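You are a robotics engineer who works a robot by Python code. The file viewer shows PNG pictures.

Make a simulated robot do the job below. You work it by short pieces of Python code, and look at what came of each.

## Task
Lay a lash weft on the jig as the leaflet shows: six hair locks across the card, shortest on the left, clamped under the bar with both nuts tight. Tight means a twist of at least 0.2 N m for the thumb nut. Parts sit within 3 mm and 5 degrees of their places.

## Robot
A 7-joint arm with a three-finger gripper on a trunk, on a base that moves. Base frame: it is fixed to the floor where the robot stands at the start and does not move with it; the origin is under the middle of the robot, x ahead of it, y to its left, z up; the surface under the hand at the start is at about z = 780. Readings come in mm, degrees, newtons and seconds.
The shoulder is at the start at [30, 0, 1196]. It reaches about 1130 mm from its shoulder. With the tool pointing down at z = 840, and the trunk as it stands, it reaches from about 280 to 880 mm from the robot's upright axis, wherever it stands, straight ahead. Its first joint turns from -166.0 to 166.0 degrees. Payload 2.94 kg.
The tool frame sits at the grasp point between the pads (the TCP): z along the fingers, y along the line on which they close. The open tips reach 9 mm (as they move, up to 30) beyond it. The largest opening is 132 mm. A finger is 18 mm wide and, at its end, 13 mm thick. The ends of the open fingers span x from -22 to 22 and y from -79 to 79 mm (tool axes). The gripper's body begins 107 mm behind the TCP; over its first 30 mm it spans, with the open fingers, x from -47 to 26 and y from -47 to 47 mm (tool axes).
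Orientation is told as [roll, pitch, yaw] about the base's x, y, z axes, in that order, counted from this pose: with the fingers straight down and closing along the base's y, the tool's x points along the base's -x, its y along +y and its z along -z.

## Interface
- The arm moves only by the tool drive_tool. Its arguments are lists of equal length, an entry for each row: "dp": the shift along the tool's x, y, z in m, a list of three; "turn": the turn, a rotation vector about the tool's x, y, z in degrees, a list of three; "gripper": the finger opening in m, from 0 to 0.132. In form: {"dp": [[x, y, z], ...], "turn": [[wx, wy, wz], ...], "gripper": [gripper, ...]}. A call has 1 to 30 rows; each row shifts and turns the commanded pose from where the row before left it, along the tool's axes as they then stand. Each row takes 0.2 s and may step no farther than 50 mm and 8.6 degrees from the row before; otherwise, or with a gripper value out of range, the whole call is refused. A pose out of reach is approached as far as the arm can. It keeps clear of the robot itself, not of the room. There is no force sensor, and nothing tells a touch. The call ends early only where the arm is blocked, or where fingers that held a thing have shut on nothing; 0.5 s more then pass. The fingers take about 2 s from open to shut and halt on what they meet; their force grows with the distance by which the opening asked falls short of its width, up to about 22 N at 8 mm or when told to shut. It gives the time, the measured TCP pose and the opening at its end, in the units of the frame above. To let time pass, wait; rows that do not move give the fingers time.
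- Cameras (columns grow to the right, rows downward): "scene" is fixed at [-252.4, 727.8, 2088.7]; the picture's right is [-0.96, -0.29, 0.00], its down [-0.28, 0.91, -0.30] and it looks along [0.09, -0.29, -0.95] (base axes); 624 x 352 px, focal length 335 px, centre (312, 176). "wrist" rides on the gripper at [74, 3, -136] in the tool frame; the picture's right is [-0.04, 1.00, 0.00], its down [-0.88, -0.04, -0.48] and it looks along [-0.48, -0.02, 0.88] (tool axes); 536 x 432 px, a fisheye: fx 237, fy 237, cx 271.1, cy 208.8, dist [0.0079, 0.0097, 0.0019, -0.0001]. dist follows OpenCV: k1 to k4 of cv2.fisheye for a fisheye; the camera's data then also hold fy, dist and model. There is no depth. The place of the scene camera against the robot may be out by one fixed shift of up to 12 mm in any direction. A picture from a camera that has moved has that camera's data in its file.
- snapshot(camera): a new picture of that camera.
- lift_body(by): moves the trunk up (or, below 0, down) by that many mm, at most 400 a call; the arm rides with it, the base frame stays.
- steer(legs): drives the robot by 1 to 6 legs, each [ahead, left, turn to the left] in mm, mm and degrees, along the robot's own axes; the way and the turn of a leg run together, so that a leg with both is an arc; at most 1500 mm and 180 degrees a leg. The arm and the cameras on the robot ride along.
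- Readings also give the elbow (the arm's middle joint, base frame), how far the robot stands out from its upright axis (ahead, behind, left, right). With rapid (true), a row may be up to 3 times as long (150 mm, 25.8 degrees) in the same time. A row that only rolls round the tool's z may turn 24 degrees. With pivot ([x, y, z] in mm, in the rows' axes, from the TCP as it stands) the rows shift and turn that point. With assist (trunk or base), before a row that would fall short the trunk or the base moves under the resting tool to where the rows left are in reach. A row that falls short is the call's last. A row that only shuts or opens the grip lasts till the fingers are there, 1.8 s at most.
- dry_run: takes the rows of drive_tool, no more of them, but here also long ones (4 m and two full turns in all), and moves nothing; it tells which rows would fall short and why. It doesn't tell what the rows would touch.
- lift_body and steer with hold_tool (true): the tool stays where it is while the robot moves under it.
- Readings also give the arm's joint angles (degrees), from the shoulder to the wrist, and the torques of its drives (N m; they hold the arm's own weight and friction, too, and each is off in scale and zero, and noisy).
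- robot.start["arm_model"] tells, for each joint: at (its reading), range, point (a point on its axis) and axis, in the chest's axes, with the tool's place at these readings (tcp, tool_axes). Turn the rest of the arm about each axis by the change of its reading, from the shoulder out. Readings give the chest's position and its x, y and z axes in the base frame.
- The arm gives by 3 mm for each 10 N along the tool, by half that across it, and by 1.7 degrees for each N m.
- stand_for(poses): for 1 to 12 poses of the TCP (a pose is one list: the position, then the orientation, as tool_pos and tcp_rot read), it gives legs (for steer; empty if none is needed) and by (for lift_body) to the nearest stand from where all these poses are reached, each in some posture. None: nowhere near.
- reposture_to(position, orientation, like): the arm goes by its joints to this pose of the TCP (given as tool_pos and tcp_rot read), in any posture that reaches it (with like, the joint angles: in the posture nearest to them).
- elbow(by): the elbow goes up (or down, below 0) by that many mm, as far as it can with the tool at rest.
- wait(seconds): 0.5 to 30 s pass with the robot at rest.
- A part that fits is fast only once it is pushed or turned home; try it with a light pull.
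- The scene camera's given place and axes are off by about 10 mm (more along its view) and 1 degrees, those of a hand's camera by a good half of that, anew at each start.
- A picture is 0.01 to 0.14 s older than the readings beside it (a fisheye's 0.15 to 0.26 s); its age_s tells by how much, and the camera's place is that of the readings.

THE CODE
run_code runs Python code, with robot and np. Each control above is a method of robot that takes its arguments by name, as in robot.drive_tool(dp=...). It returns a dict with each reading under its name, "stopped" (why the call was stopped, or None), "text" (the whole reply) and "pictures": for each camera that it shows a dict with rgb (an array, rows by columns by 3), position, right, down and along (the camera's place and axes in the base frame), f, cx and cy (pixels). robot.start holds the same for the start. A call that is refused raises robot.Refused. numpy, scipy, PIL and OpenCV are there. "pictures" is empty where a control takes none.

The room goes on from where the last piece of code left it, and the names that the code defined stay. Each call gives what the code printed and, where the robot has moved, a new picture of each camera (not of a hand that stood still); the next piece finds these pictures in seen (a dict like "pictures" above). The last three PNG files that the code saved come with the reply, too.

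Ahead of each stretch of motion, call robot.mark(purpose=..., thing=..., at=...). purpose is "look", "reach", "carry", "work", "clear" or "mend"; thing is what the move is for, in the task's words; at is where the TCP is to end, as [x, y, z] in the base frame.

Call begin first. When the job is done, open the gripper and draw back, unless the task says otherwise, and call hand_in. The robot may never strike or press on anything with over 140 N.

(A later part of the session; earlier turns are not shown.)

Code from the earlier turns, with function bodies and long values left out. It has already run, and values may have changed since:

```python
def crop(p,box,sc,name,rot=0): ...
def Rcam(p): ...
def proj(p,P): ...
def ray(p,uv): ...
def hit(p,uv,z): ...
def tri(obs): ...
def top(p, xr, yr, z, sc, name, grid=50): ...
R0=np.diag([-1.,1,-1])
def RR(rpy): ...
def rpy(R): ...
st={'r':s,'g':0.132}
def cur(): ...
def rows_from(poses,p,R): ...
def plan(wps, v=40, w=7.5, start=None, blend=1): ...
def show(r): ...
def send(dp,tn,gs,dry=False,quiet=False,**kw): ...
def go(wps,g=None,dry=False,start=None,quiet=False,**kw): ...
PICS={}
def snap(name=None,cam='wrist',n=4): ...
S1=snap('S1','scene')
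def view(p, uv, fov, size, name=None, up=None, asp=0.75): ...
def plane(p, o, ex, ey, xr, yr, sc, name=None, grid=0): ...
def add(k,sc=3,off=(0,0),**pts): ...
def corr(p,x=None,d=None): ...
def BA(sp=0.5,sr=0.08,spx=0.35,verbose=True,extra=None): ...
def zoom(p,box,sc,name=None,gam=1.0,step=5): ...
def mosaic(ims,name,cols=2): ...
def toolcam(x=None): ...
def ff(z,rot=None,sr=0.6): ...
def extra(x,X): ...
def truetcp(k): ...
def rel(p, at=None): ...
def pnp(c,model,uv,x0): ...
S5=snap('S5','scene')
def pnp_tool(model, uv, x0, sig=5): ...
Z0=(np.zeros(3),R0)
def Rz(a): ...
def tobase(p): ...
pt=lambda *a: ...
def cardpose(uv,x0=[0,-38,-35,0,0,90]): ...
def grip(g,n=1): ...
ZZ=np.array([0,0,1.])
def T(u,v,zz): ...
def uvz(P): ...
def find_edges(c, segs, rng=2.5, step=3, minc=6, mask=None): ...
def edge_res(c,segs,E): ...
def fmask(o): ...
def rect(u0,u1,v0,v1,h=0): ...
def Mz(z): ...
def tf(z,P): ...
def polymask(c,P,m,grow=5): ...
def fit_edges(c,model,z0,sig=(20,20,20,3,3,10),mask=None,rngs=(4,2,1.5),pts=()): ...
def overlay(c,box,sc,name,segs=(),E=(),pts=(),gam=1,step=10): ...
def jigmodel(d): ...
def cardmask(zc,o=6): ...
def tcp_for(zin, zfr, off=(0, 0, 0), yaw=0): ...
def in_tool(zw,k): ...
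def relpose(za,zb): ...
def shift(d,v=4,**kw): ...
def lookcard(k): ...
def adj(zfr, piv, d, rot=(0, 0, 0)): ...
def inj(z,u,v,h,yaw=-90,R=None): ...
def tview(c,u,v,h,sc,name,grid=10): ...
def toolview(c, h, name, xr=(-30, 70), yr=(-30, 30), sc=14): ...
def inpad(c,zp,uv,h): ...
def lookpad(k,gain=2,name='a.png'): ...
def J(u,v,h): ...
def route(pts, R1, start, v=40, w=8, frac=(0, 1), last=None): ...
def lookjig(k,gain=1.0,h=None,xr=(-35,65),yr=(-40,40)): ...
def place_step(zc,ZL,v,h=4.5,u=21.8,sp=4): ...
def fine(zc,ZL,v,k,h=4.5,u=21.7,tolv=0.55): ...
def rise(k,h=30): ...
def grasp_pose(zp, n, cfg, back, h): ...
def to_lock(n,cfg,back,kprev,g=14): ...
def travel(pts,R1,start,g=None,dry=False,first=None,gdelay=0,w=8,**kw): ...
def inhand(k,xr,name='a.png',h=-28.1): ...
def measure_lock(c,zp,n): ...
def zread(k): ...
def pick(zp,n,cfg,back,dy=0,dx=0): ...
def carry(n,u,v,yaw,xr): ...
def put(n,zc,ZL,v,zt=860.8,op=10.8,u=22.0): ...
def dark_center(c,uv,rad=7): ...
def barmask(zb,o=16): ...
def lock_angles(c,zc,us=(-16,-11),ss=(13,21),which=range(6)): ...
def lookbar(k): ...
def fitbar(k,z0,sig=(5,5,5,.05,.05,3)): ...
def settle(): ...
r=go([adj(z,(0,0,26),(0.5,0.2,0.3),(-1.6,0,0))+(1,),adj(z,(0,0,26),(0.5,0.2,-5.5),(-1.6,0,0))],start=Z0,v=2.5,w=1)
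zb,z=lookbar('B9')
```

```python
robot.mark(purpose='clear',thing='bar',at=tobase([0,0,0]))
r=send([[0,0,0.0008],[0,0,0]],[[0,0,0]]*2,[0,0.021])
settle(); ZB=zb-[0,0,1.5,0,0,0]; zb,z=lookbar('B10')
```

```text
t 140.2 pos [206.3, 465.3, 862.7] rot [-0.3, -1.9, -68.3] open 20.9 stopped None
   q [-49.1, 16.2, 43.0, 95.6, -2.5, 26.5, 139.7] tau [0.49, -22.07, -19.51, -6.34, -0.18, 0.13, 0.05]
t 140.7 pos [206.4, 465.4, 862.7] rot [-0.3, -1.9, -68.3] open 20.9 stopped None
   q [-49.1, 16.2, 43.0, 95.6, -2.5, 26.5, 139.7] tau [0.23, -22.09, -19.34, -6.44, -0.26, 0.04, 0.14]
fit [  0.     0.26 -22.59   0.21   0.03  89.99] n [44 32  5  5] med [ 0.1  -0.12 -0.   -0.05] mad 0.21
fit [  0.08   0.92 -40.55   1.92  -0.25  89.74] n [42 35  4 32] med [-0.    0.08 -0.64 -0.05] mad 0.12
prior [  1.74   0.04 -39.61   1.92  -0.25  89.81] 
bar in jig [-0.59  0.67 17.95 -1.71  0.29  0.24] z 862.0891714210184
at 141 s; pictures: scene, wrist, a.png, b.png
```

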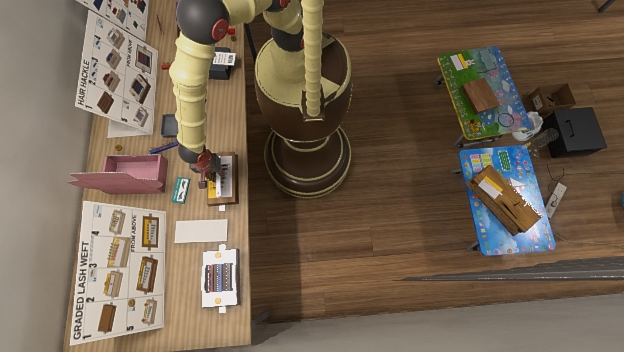

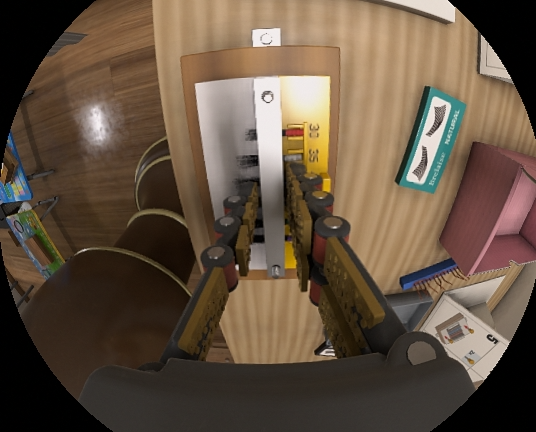

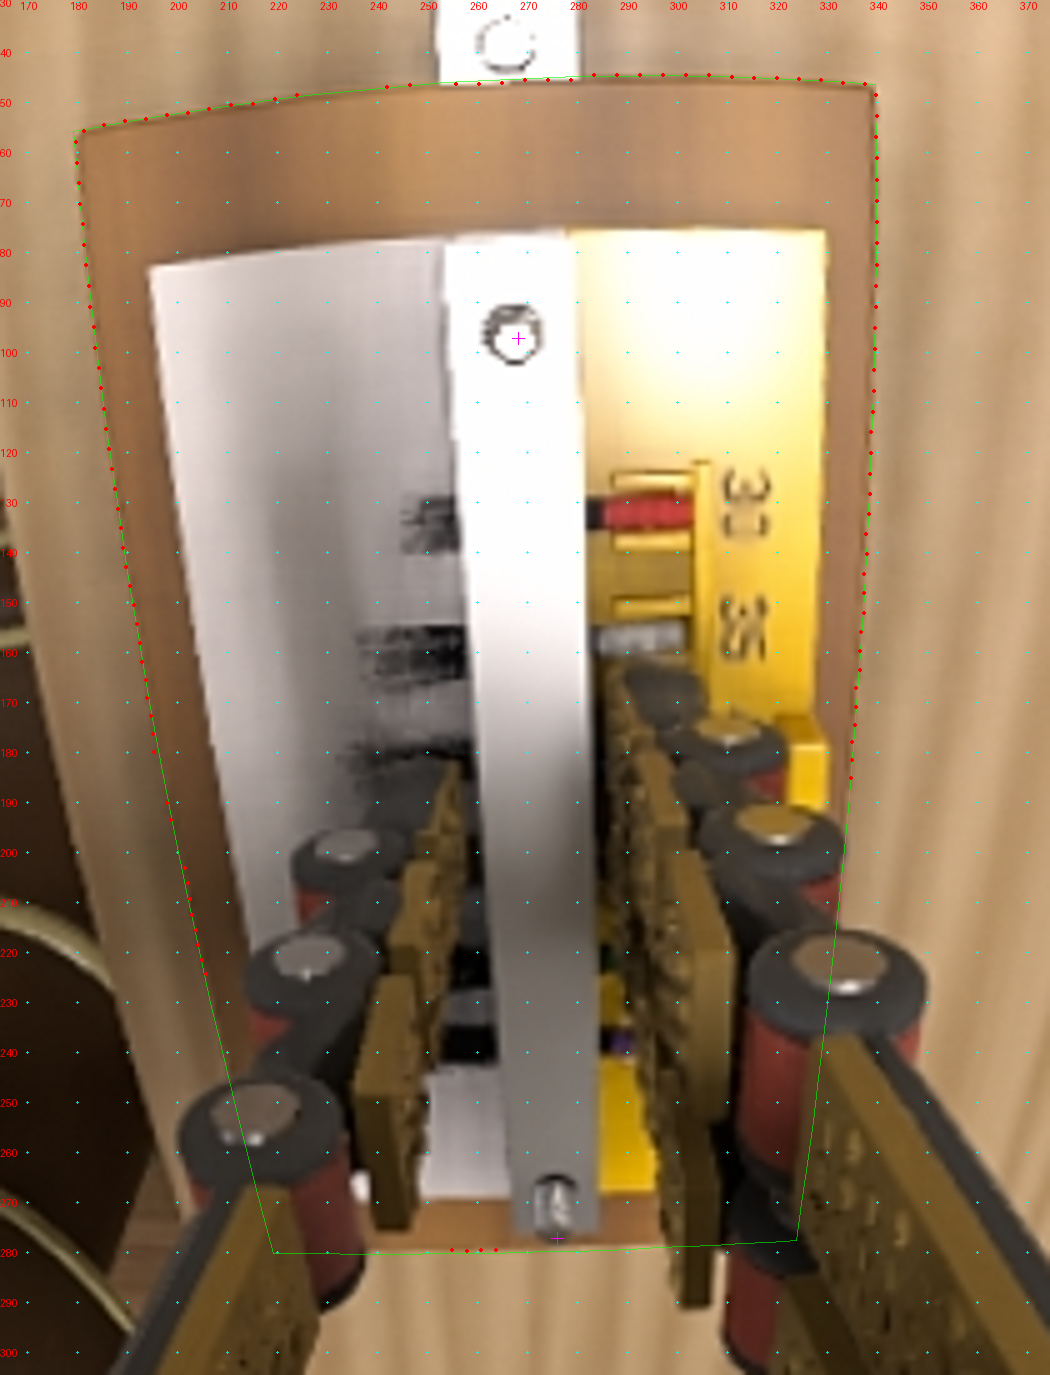

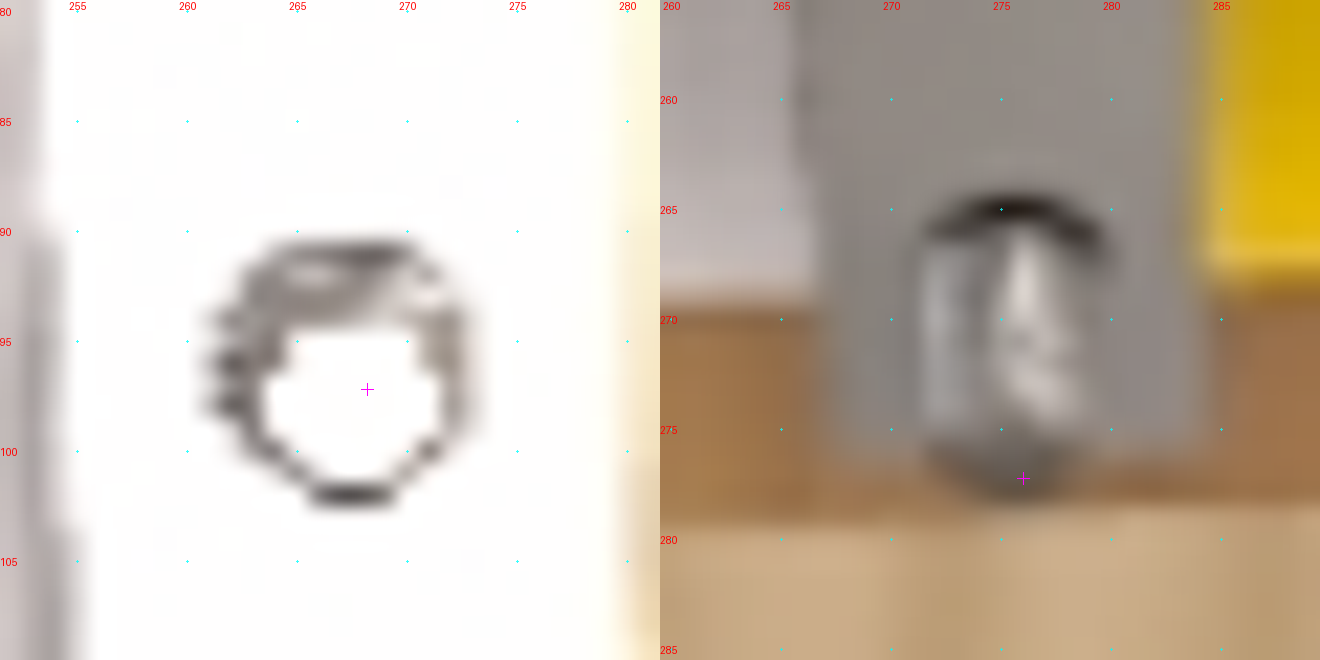

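```python
robot.mark(purpose='work',thing='bar',at=J(0,0,47).round(1).tolist())
poses=plan([inj(z,-0.5,0,54)],v=7,start=Z0); n1=len(poses)
poses+=[poses[-1]]+plan([inj(z,-0.5,0,44.5)],v=3,start=poses[-1])
dp,tn=rows_from(poses,*Z0); dp[n1]=[0,0,0];tn[n1]=[0,0,0]
r=send(dp,tn,[0.021]*n1+[0]*(len(dp)-n1))
settle(); W=snap('B11'); print(zread('B11')); zoom(W,(165,30,375,305),5,'a.png',step=10)
```

```text
t 143.6 pos [207.7, 462.6, 867.7] rot [0.2, 0.1, -68.4] open 0.1 stopped None
   q [-48.4, 14.6, 43.4, 97.0, -0.3, 24.5, 137.1] tau [0.2, -20.25, -18.28, -6.65, -0.29, -0.07, 0.18]
t 144.1 pos [207.7, 462.6, 867.7] rot [0.2, 0.1, -68.4] open 0.1 stopped None
   q [-48.4, 14.6, 43.4, 96.9, -0.3, 24.5, 137.1] tau [0.11, -20.11, -18.23, -5.94, -0.2, 0.13, 0.1]
867.2022879468336
at 144 s; pictures: scene, wrist, a.png
```

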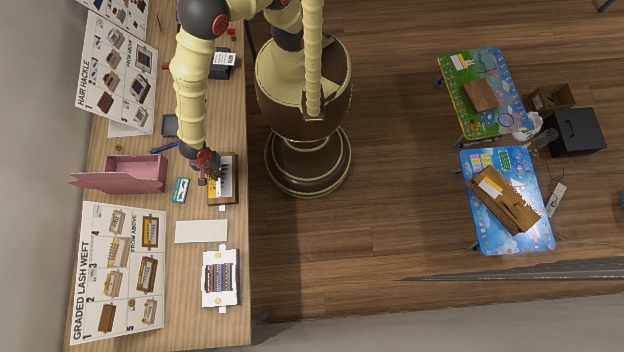

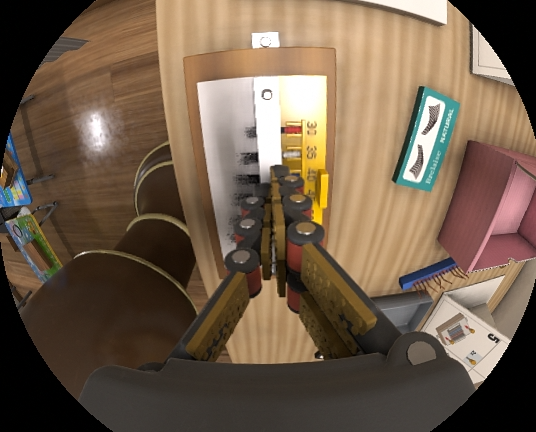

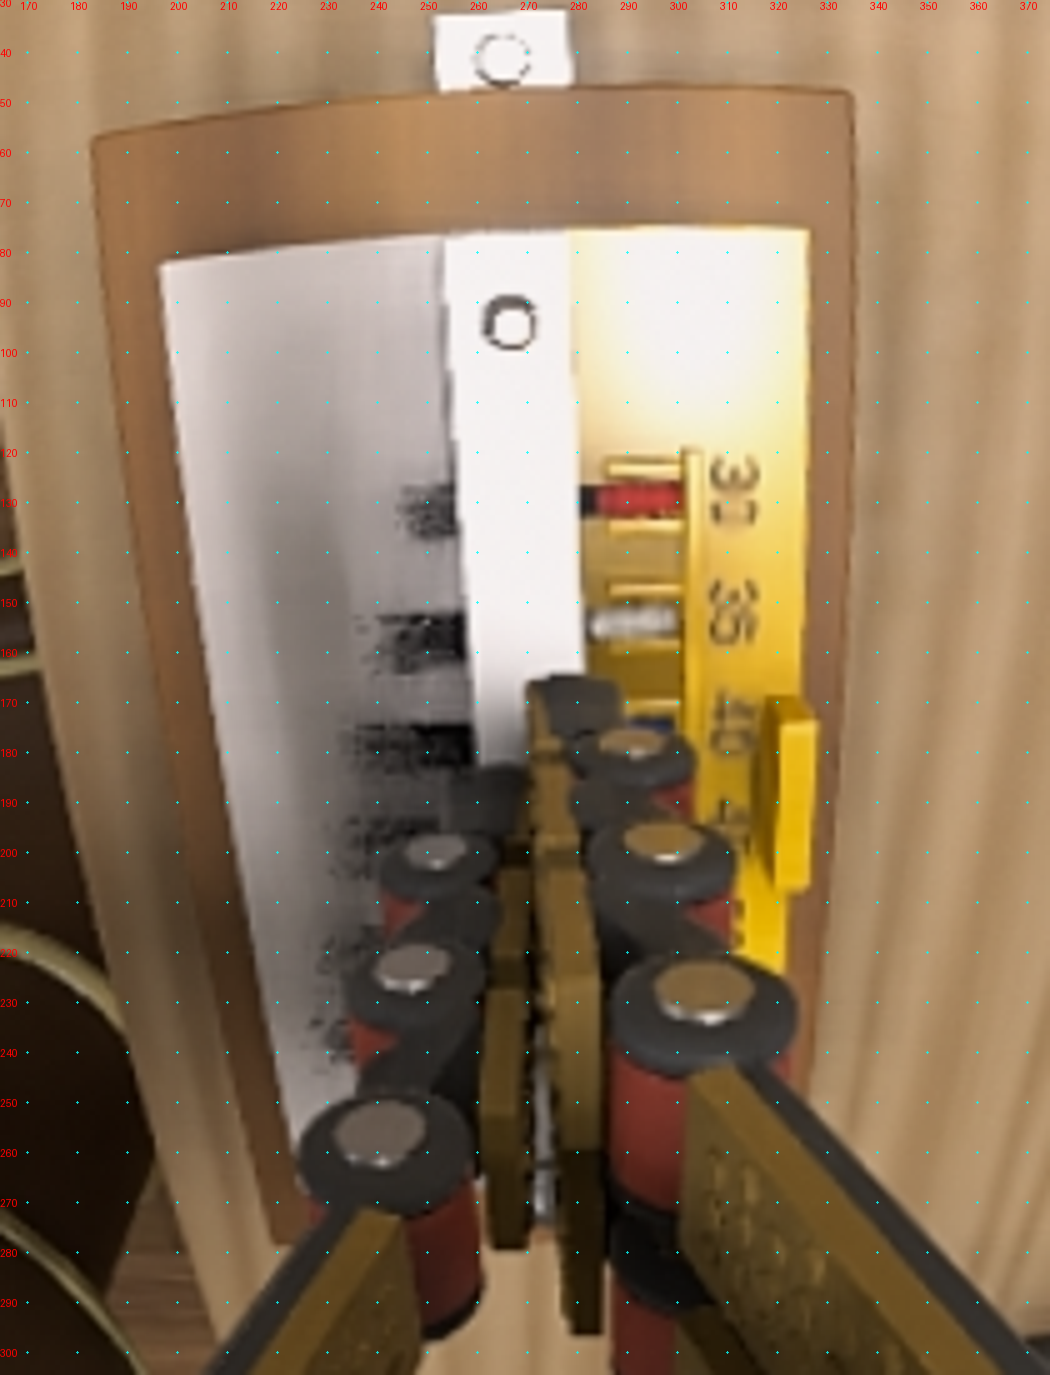

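```python
S=snap('S31','scene',8)
def body(t,R,z0=-107,z1=-190,x=(-47,26),y=47):
    segs=[]
    for zz in(z0,z1): segs+=rect(x[0],x[1],-y,y,zz)
    segs+=[((a,b,z0),(a,b,z1)) for a in x for b in(-y,y)]+[((0,0,30),(0,0,-268))]
    return t+np.array(segs,float)@R.T
mosaic([overlay(S,(170,125,240,195),10,None,body(*cur()),gam=.6),overlay(S1,(135,105,205,175),10,None,body(*S1['tcp']),gam=.6),overlay(PICS['S30'],(165,125,235,195),10,None,body(*PICS['S30']['tcp']),gam=.6),overlay(S5,(165,65,235,135),10,None,body(*S5['tcp']),gam=.6)],'a.png')
mosaic([tview(corr(k),(620,900),(80,280),778.5,2.4,None,20) for k in('W1','W8','W3')],'b.png',3)
print([uvz(hit(corr(k),uv,792)) for k,uv in(('W8',(517.8,155.5)),('W1',(207.2,313.1)),('J4purple',(227.4,355.9)))])
```

```text
[array([788.15, 179.04, 792.  ]), array([787.57, 178.28, 792.  ]), array([791.38, 178.4 , 792.  ])]
at 144 s; pictures: a.png, b.png
```

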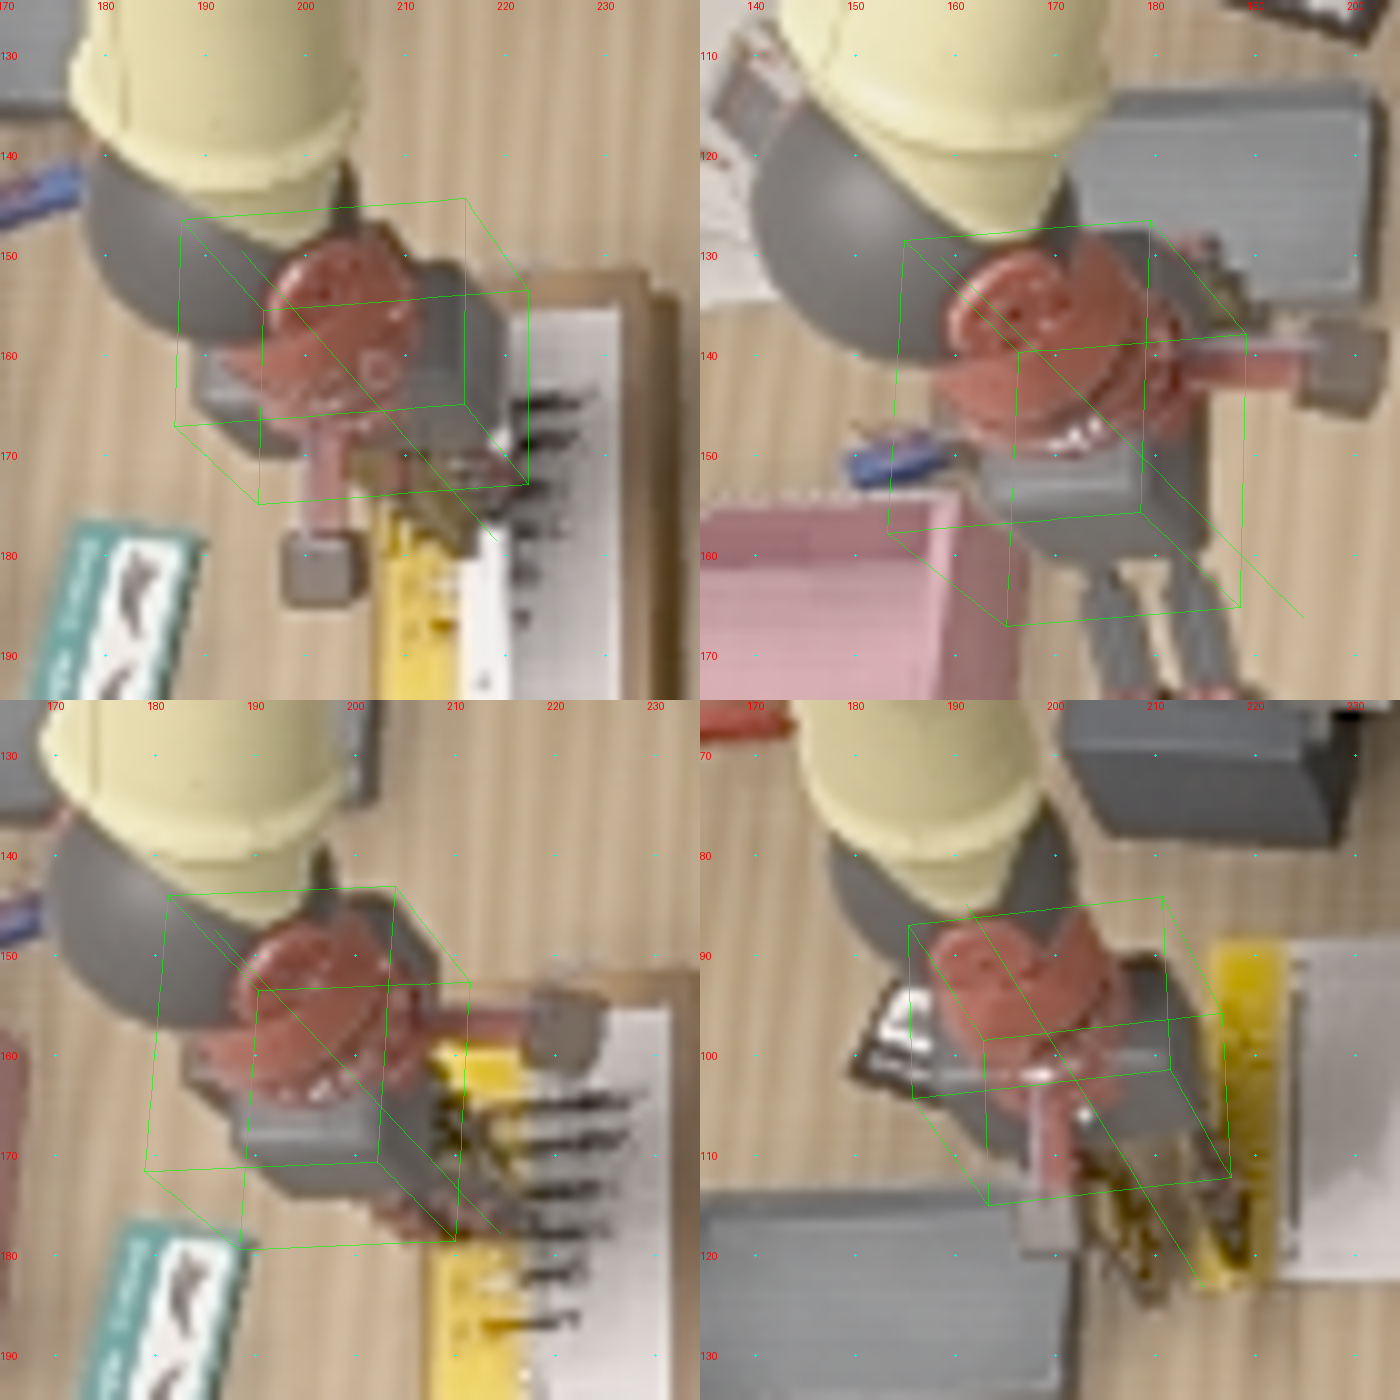

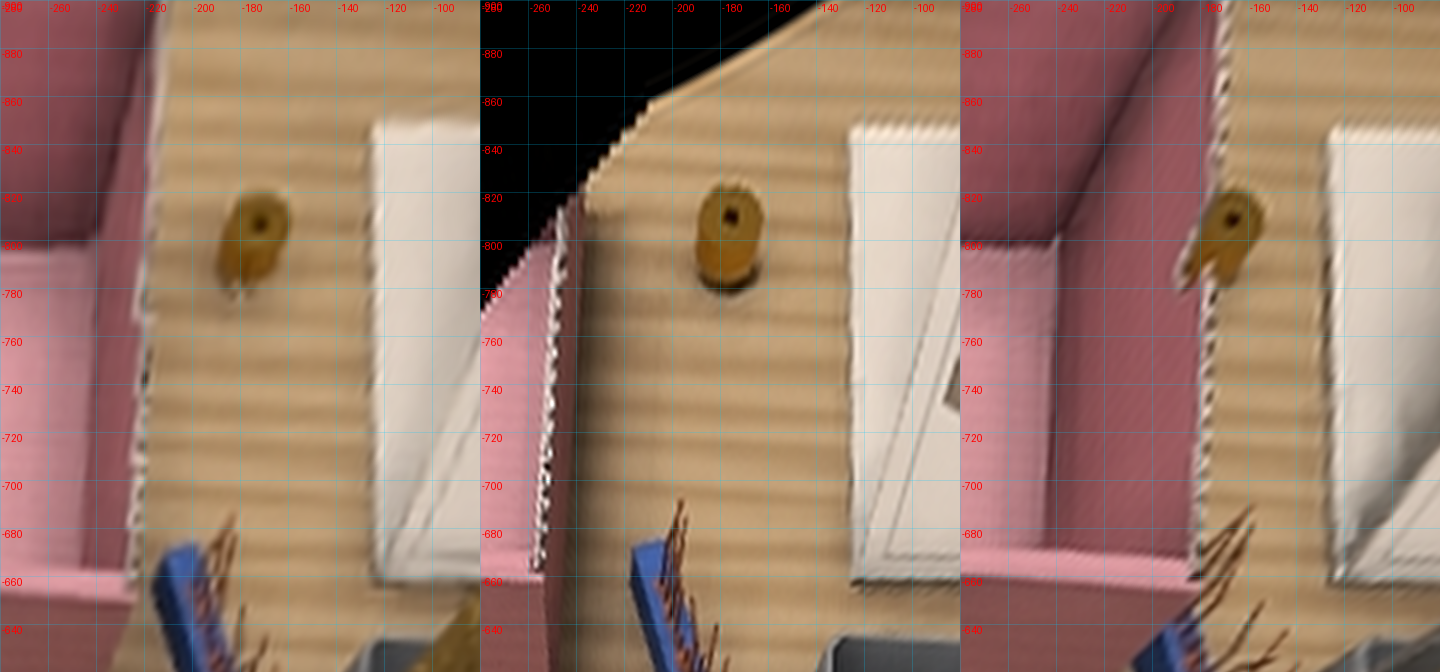

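```python
t,R=truetcp('B11'); st['yaw']=-68
RN=[-2.5,0,21.6]
go([(T(700,186,900),RN),(T(788,178.7,812),RN)],dry=True,v=48,w=8.4)
robot.mark(purpose='reach',thing='thumb nut (far one)',at=T(788,180,813).round(1).tolist())
poses=[(t-ZZ*1.5,R)]
poses+=plan(route([t+ZZ*32,T(520,210,910),T(640,190,905),T(725,186,893)],RN,poses[-1],frac=(0.05,0.75),last=28),start=poses[-1],w=8,blend=2)
dp,tn=rows_from(poses,t,R); r=send(dp,tn,[0]*3+[0.033]*(len(dp)-3)); st['yaw']=21.6
W=snap('N1'); crop(W,(0,0,536,432),3,'a.png'); tview(corr('N1'),(620,900),(80,280),778.5,4,'b.png',20)
```

```text
every row is in reach
t 148.3 pos [606.4, 439.8, 892.5] rot [-2.4, 0.1, 21.5] open 32.8 stopped None
   q [-17.3, 42.7, 25.8, 62.2, -2.9, 49.7, 17.7] tau [-0.03, -33.32, -23.88, -10.77, -0.33, -0.01, 0.14]
at 148 s; pictures: scene, wrist, a.png, b.png
```

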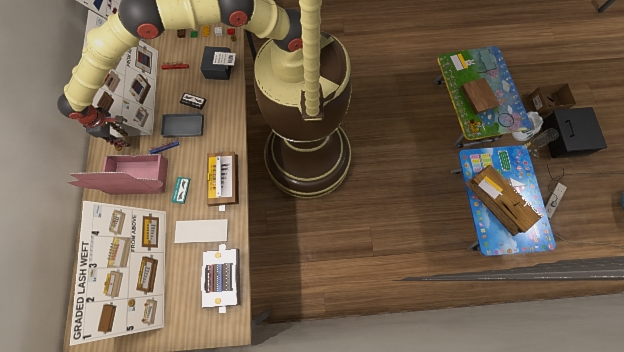

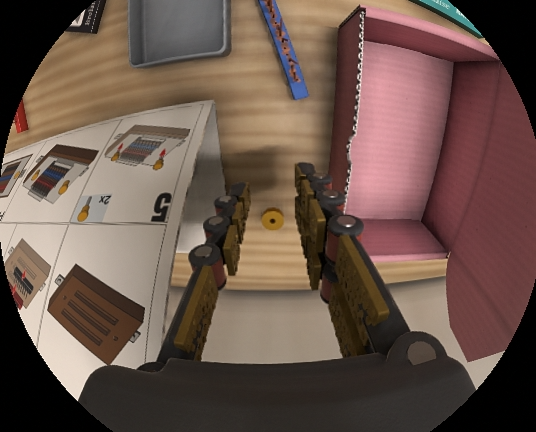

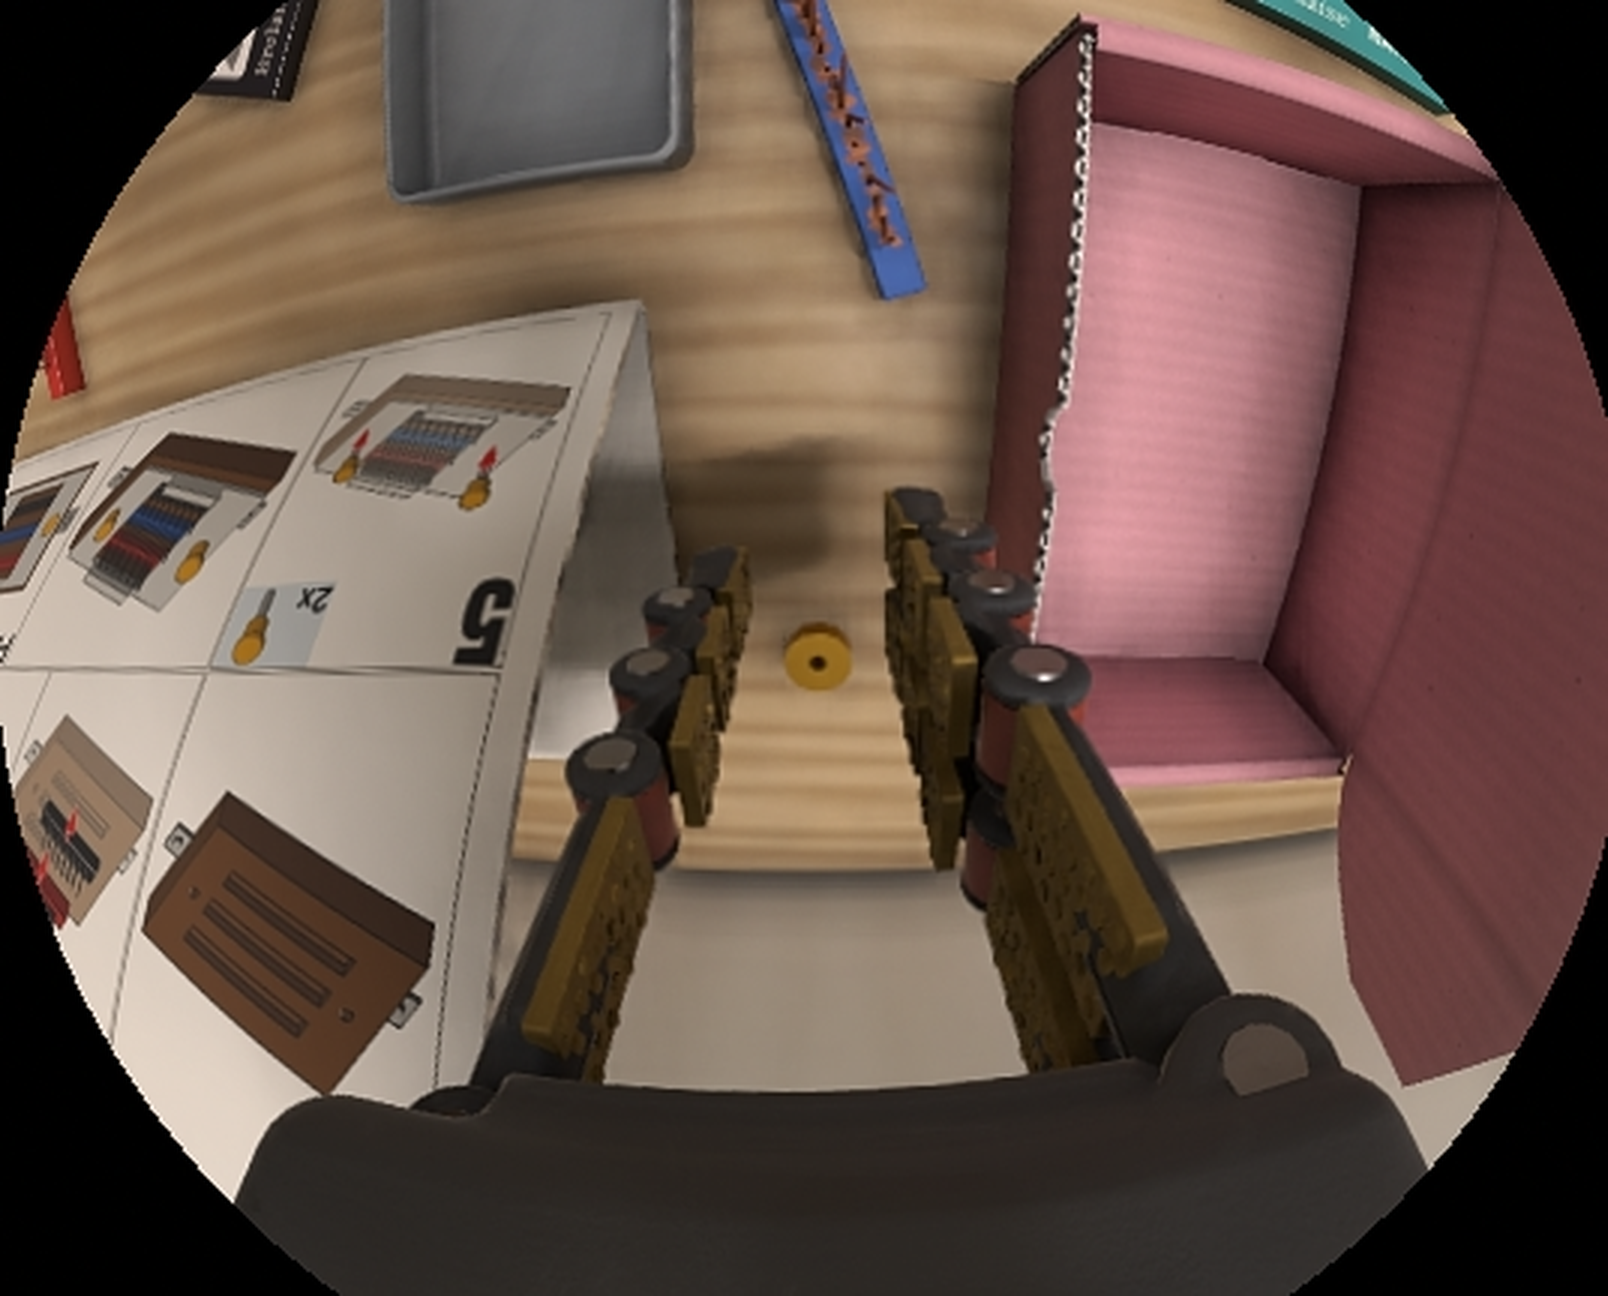

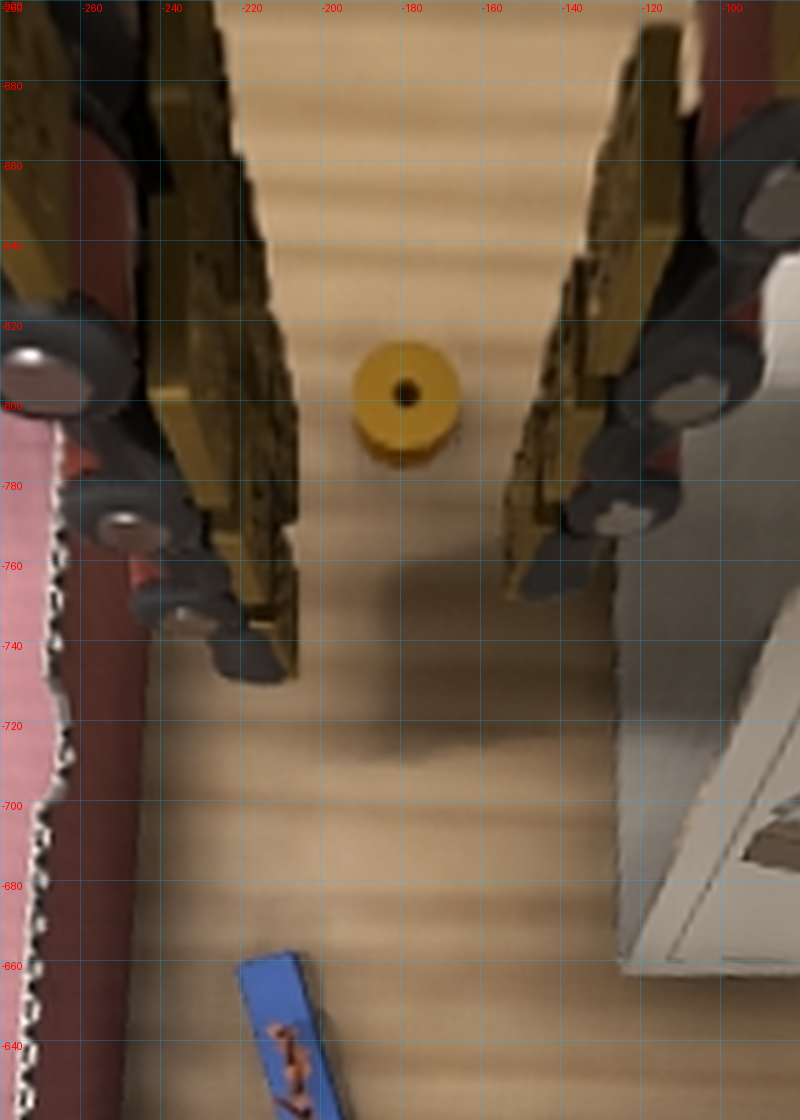

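```python
r=go([(T(789,182.5,855),RN),(T(793,181,832),RN,12)],start=truetcp('N1'),v=25,blend=2)
settle(); W=snap('N2')
def fitnut(k,x0,rad=13,rngs=(5,2.5,1.5),name='a.png',sz=20):
    c=rel(PICS[k],Z0); up=(c['tcp'][1]@R0).T@ZZ if st.get('nut_free',True) else ZZ
    rot=[np.degrees(-up[1]),np.degrees(up[0]),0]
    a=np.radians(np.arange(0,361,10)); P=np.c_[np.cos(a),np.sin(a),0*a]*rad*1.002
    M=np.array([(P[i],P[i+1]) for i in range(36)])
    z,E=fit_edges(c,M,np.r_[x0,rot],sig=(20,20,sz,.01,.01,.01),mask=fmask(c['opening']),rngs=rngs)
    c2=dict(c);c2['rgb']=(255*(c['rgb']/255.)**0.6).astype(np.uint8)
    mosaic([overlay(c,(240,160,305,230),11,None,tf(z,M),E,[z[:3]],gam=.6,step=5),toolview(c2,z[2],None,(-22,22),(-20,20),17)],name)
    return z
zn=fitnut('N2',[0,0,-40])
```

```text
t 150.1 pos [671.3, 460.0, 831.0] rot [-2.5, 0.0, 21.4] open 32.8 stopped None
   q [-15.7, 59.4, 19.4, 46.9, -3.0, 54.5, 16.0] tau [-0.31, -37.07, -24.94, -11.13, -0.29, 0.16, 0.18]
t 150.6 pos [671.4, 460.4, 830.8] rot [-2.5, 0.0, 21.4] open 32.8 stopped None
   q [-15.7, 59.4, 19.4, 46.9, -3.0, 54.5, 16.0] tau [0.27, -37.9, -24.65, -10.76, -0.28, -0.03, 0.1]
fit [ -0.64   0.2  -40.11   2.5    0.     0.  ] n [2 2 2 2 2 2 2 2 2 2 2 2 2 2 2 2 2 2 2 2 2 1 2 2 2 2 2 2 2 2 2 2 2 2 2 2] med [-0.31 -0.06  0.18 -0.12 -0.22  0.13 -0.22 -0.07  0.18  0.53  0.49  0.49 -0.05 -0.3   0.01 -0.19 -0.13 -0.03 -0.32 -0.37  0.13 -0.17  0.04  0.44  0.14  0.13 -0.02 -0.07 -0.07  0.27  0.02 -0.04  0.21
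 -0.15 -0.1  -0.06] mad 0.17
at 151 s; pictures: scene, wrist, a.png
```

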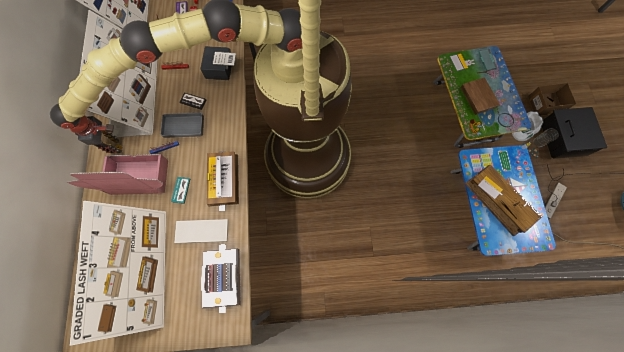

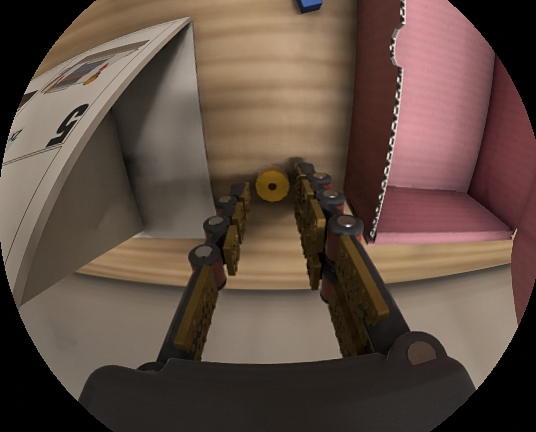

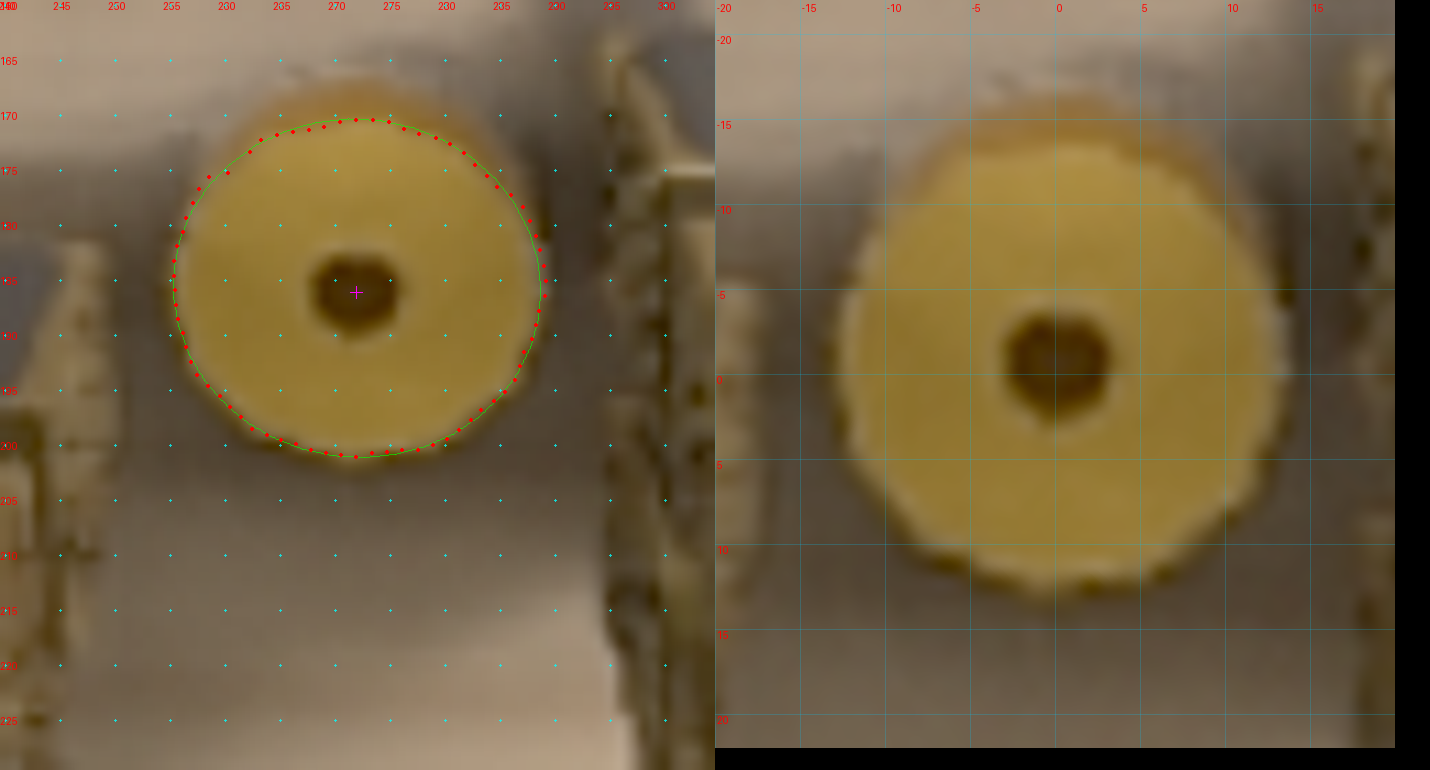

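```python
import inspect
W=snap('N3'); crop(W,(0,0,536,432),2,'c.png')
S=snap('S_N3','scene'); crop(S,(0,0,624,352),2,'b.png')
zn=fitnut('N3',(-0.64,0.2,-40.1)); print(zn)
```

```text
fit [ -0.66   0.2  -40.05   2.5    0.     0.  ] n [2 2 2 2 2 2 2 2 2 2 2 2 2 2 2 2 2 2 2 2 2 1 2 2 2 2 2 2 2 2 2 2 2 2 2 2] med [-0.31 -0.06  0.14 -0.11 -0.21  0.14 -0.21 -0.06  0.14  0.54  0.45  0.55  0.   -0.29  0.01 -0.19 -0.13 -0.03 -0.38 -0.38  0.13 -0.17  0.03  0.38  0.18  0.13  0.02 -0.08 -0.08  0.26  0.01 -0.04  0.2
 -0.15 -0.1  -0.05] mad 0.18
[ -0.66   0.2  -40.05   2.5    0.     0.  ]
at 151 s; pictures: c.png, b.png, a.png
```

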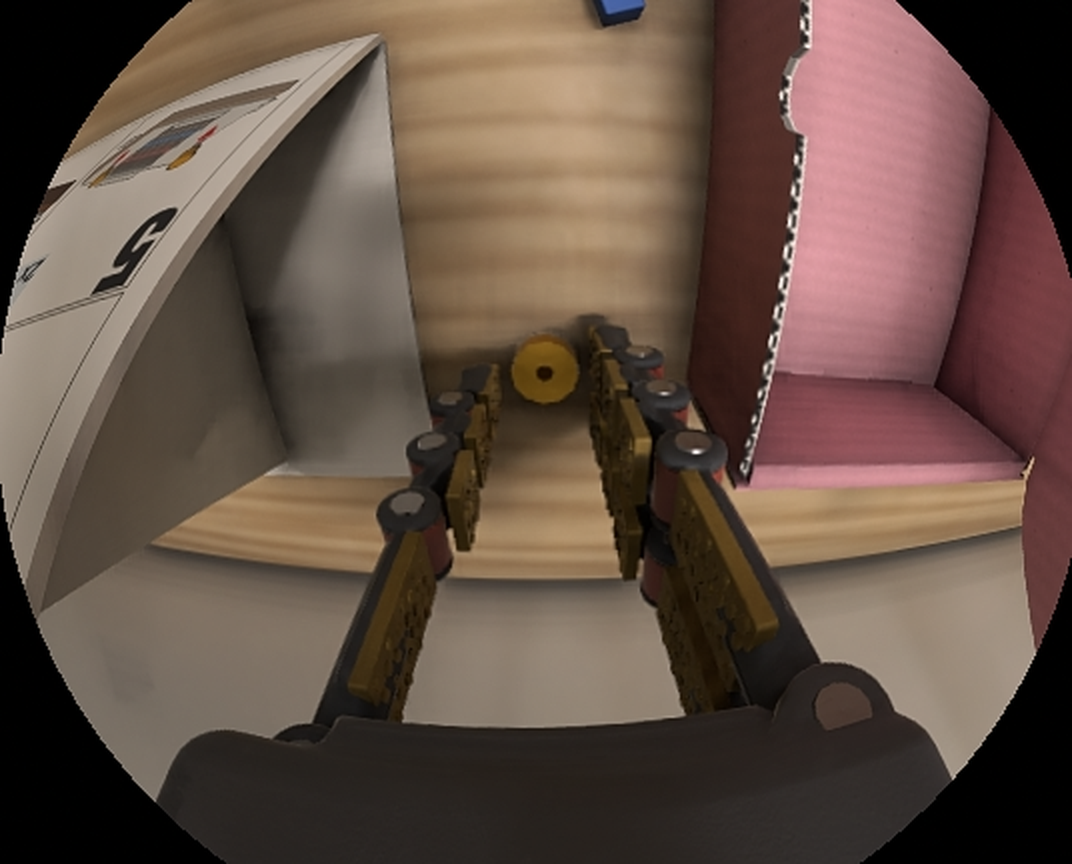

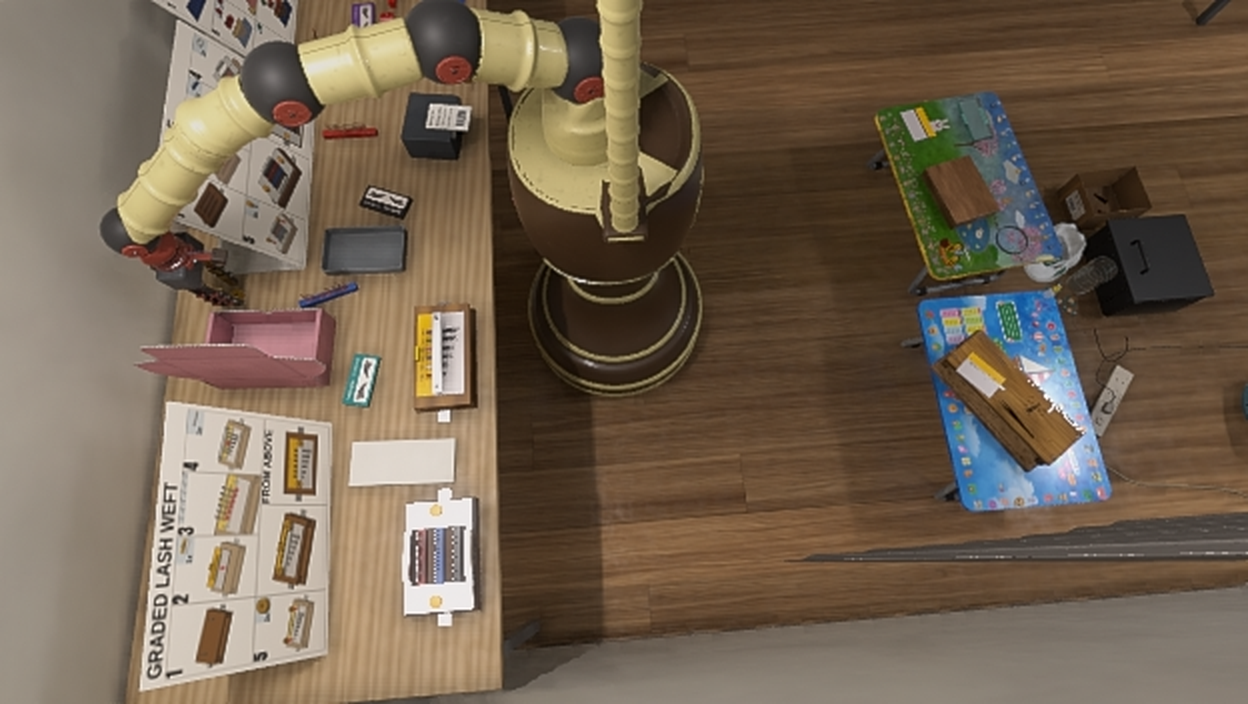

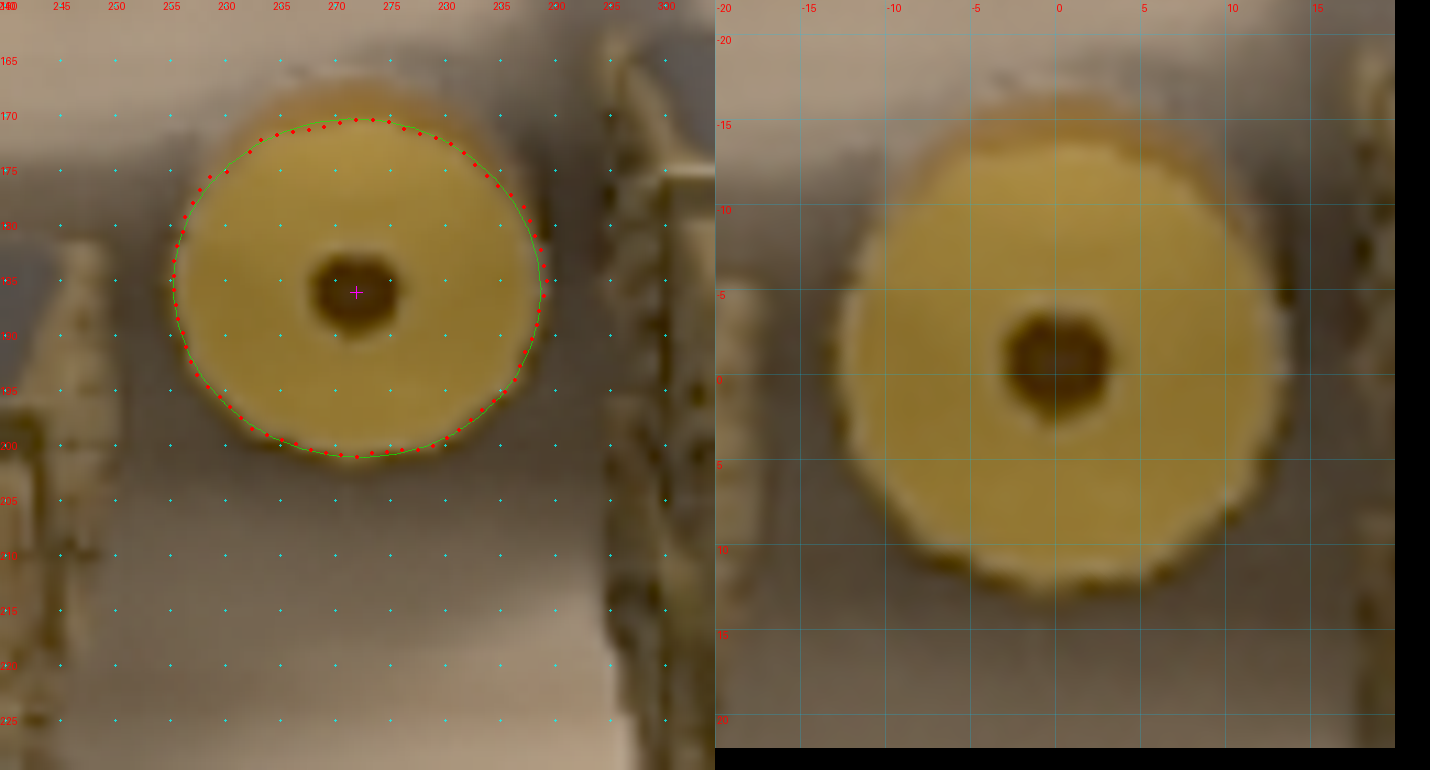

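```python
d=np.array([-0.6,0.15,-17.5])
robot.mark(purpose='reach',thing='thumb nut',at=tobase(d))
shift(d,v=6)
grip(0)
settle()
W=snap('N4'); crop(W,(0,0,536,432),2,'c.png')
import io,contextlib
def qfit(*a,**k):
    with contextlib.redirect_stdout(io.StringIO()): return fitnut(*a,**k)
zn=qfit('N4',(0,0,-22.6)); print(zn)
```

```text
t 152.0 pos [669.9, 460.3, 810.8] rot [-2.5, 0.0, 21.4] open 32.8 stopped None
   q [-15.6, 60.9, 19.6, 46.2, -3.0, 53.5, 16.0] tau [0.44, -37.85, -24.57, -10.77, -0.26, -0.03, 0.07]
t 152.9 pos [671.0, 458.8, 813.8] rot [-2.6, 0.0, 21.5] open 24.1 stopped None
   q [-15.6, 61.0, 19.5, 46.1, -3.0, 53.7, 16.0] tau [0.08, -37.46, -24.59, -10.9, -0.26, 0.06, 0.14]
t 153.4 pos [671.0, 458.8, 813.8] rot [-2.6, 0.0, 21.5] open 24.1 stopped None
   q [-15.6, 61.0, 19.5, 46.1, -3.0, 53.7, 16.0] tau [0.25, -37.44, -24.77, -10.91, -0.3, 0.07, 0.13]
[  0.22   0.77 -23.29   2.6    0.     0.  ]
at 153 s; pictures: scene, wrist, c.png, a.png
```

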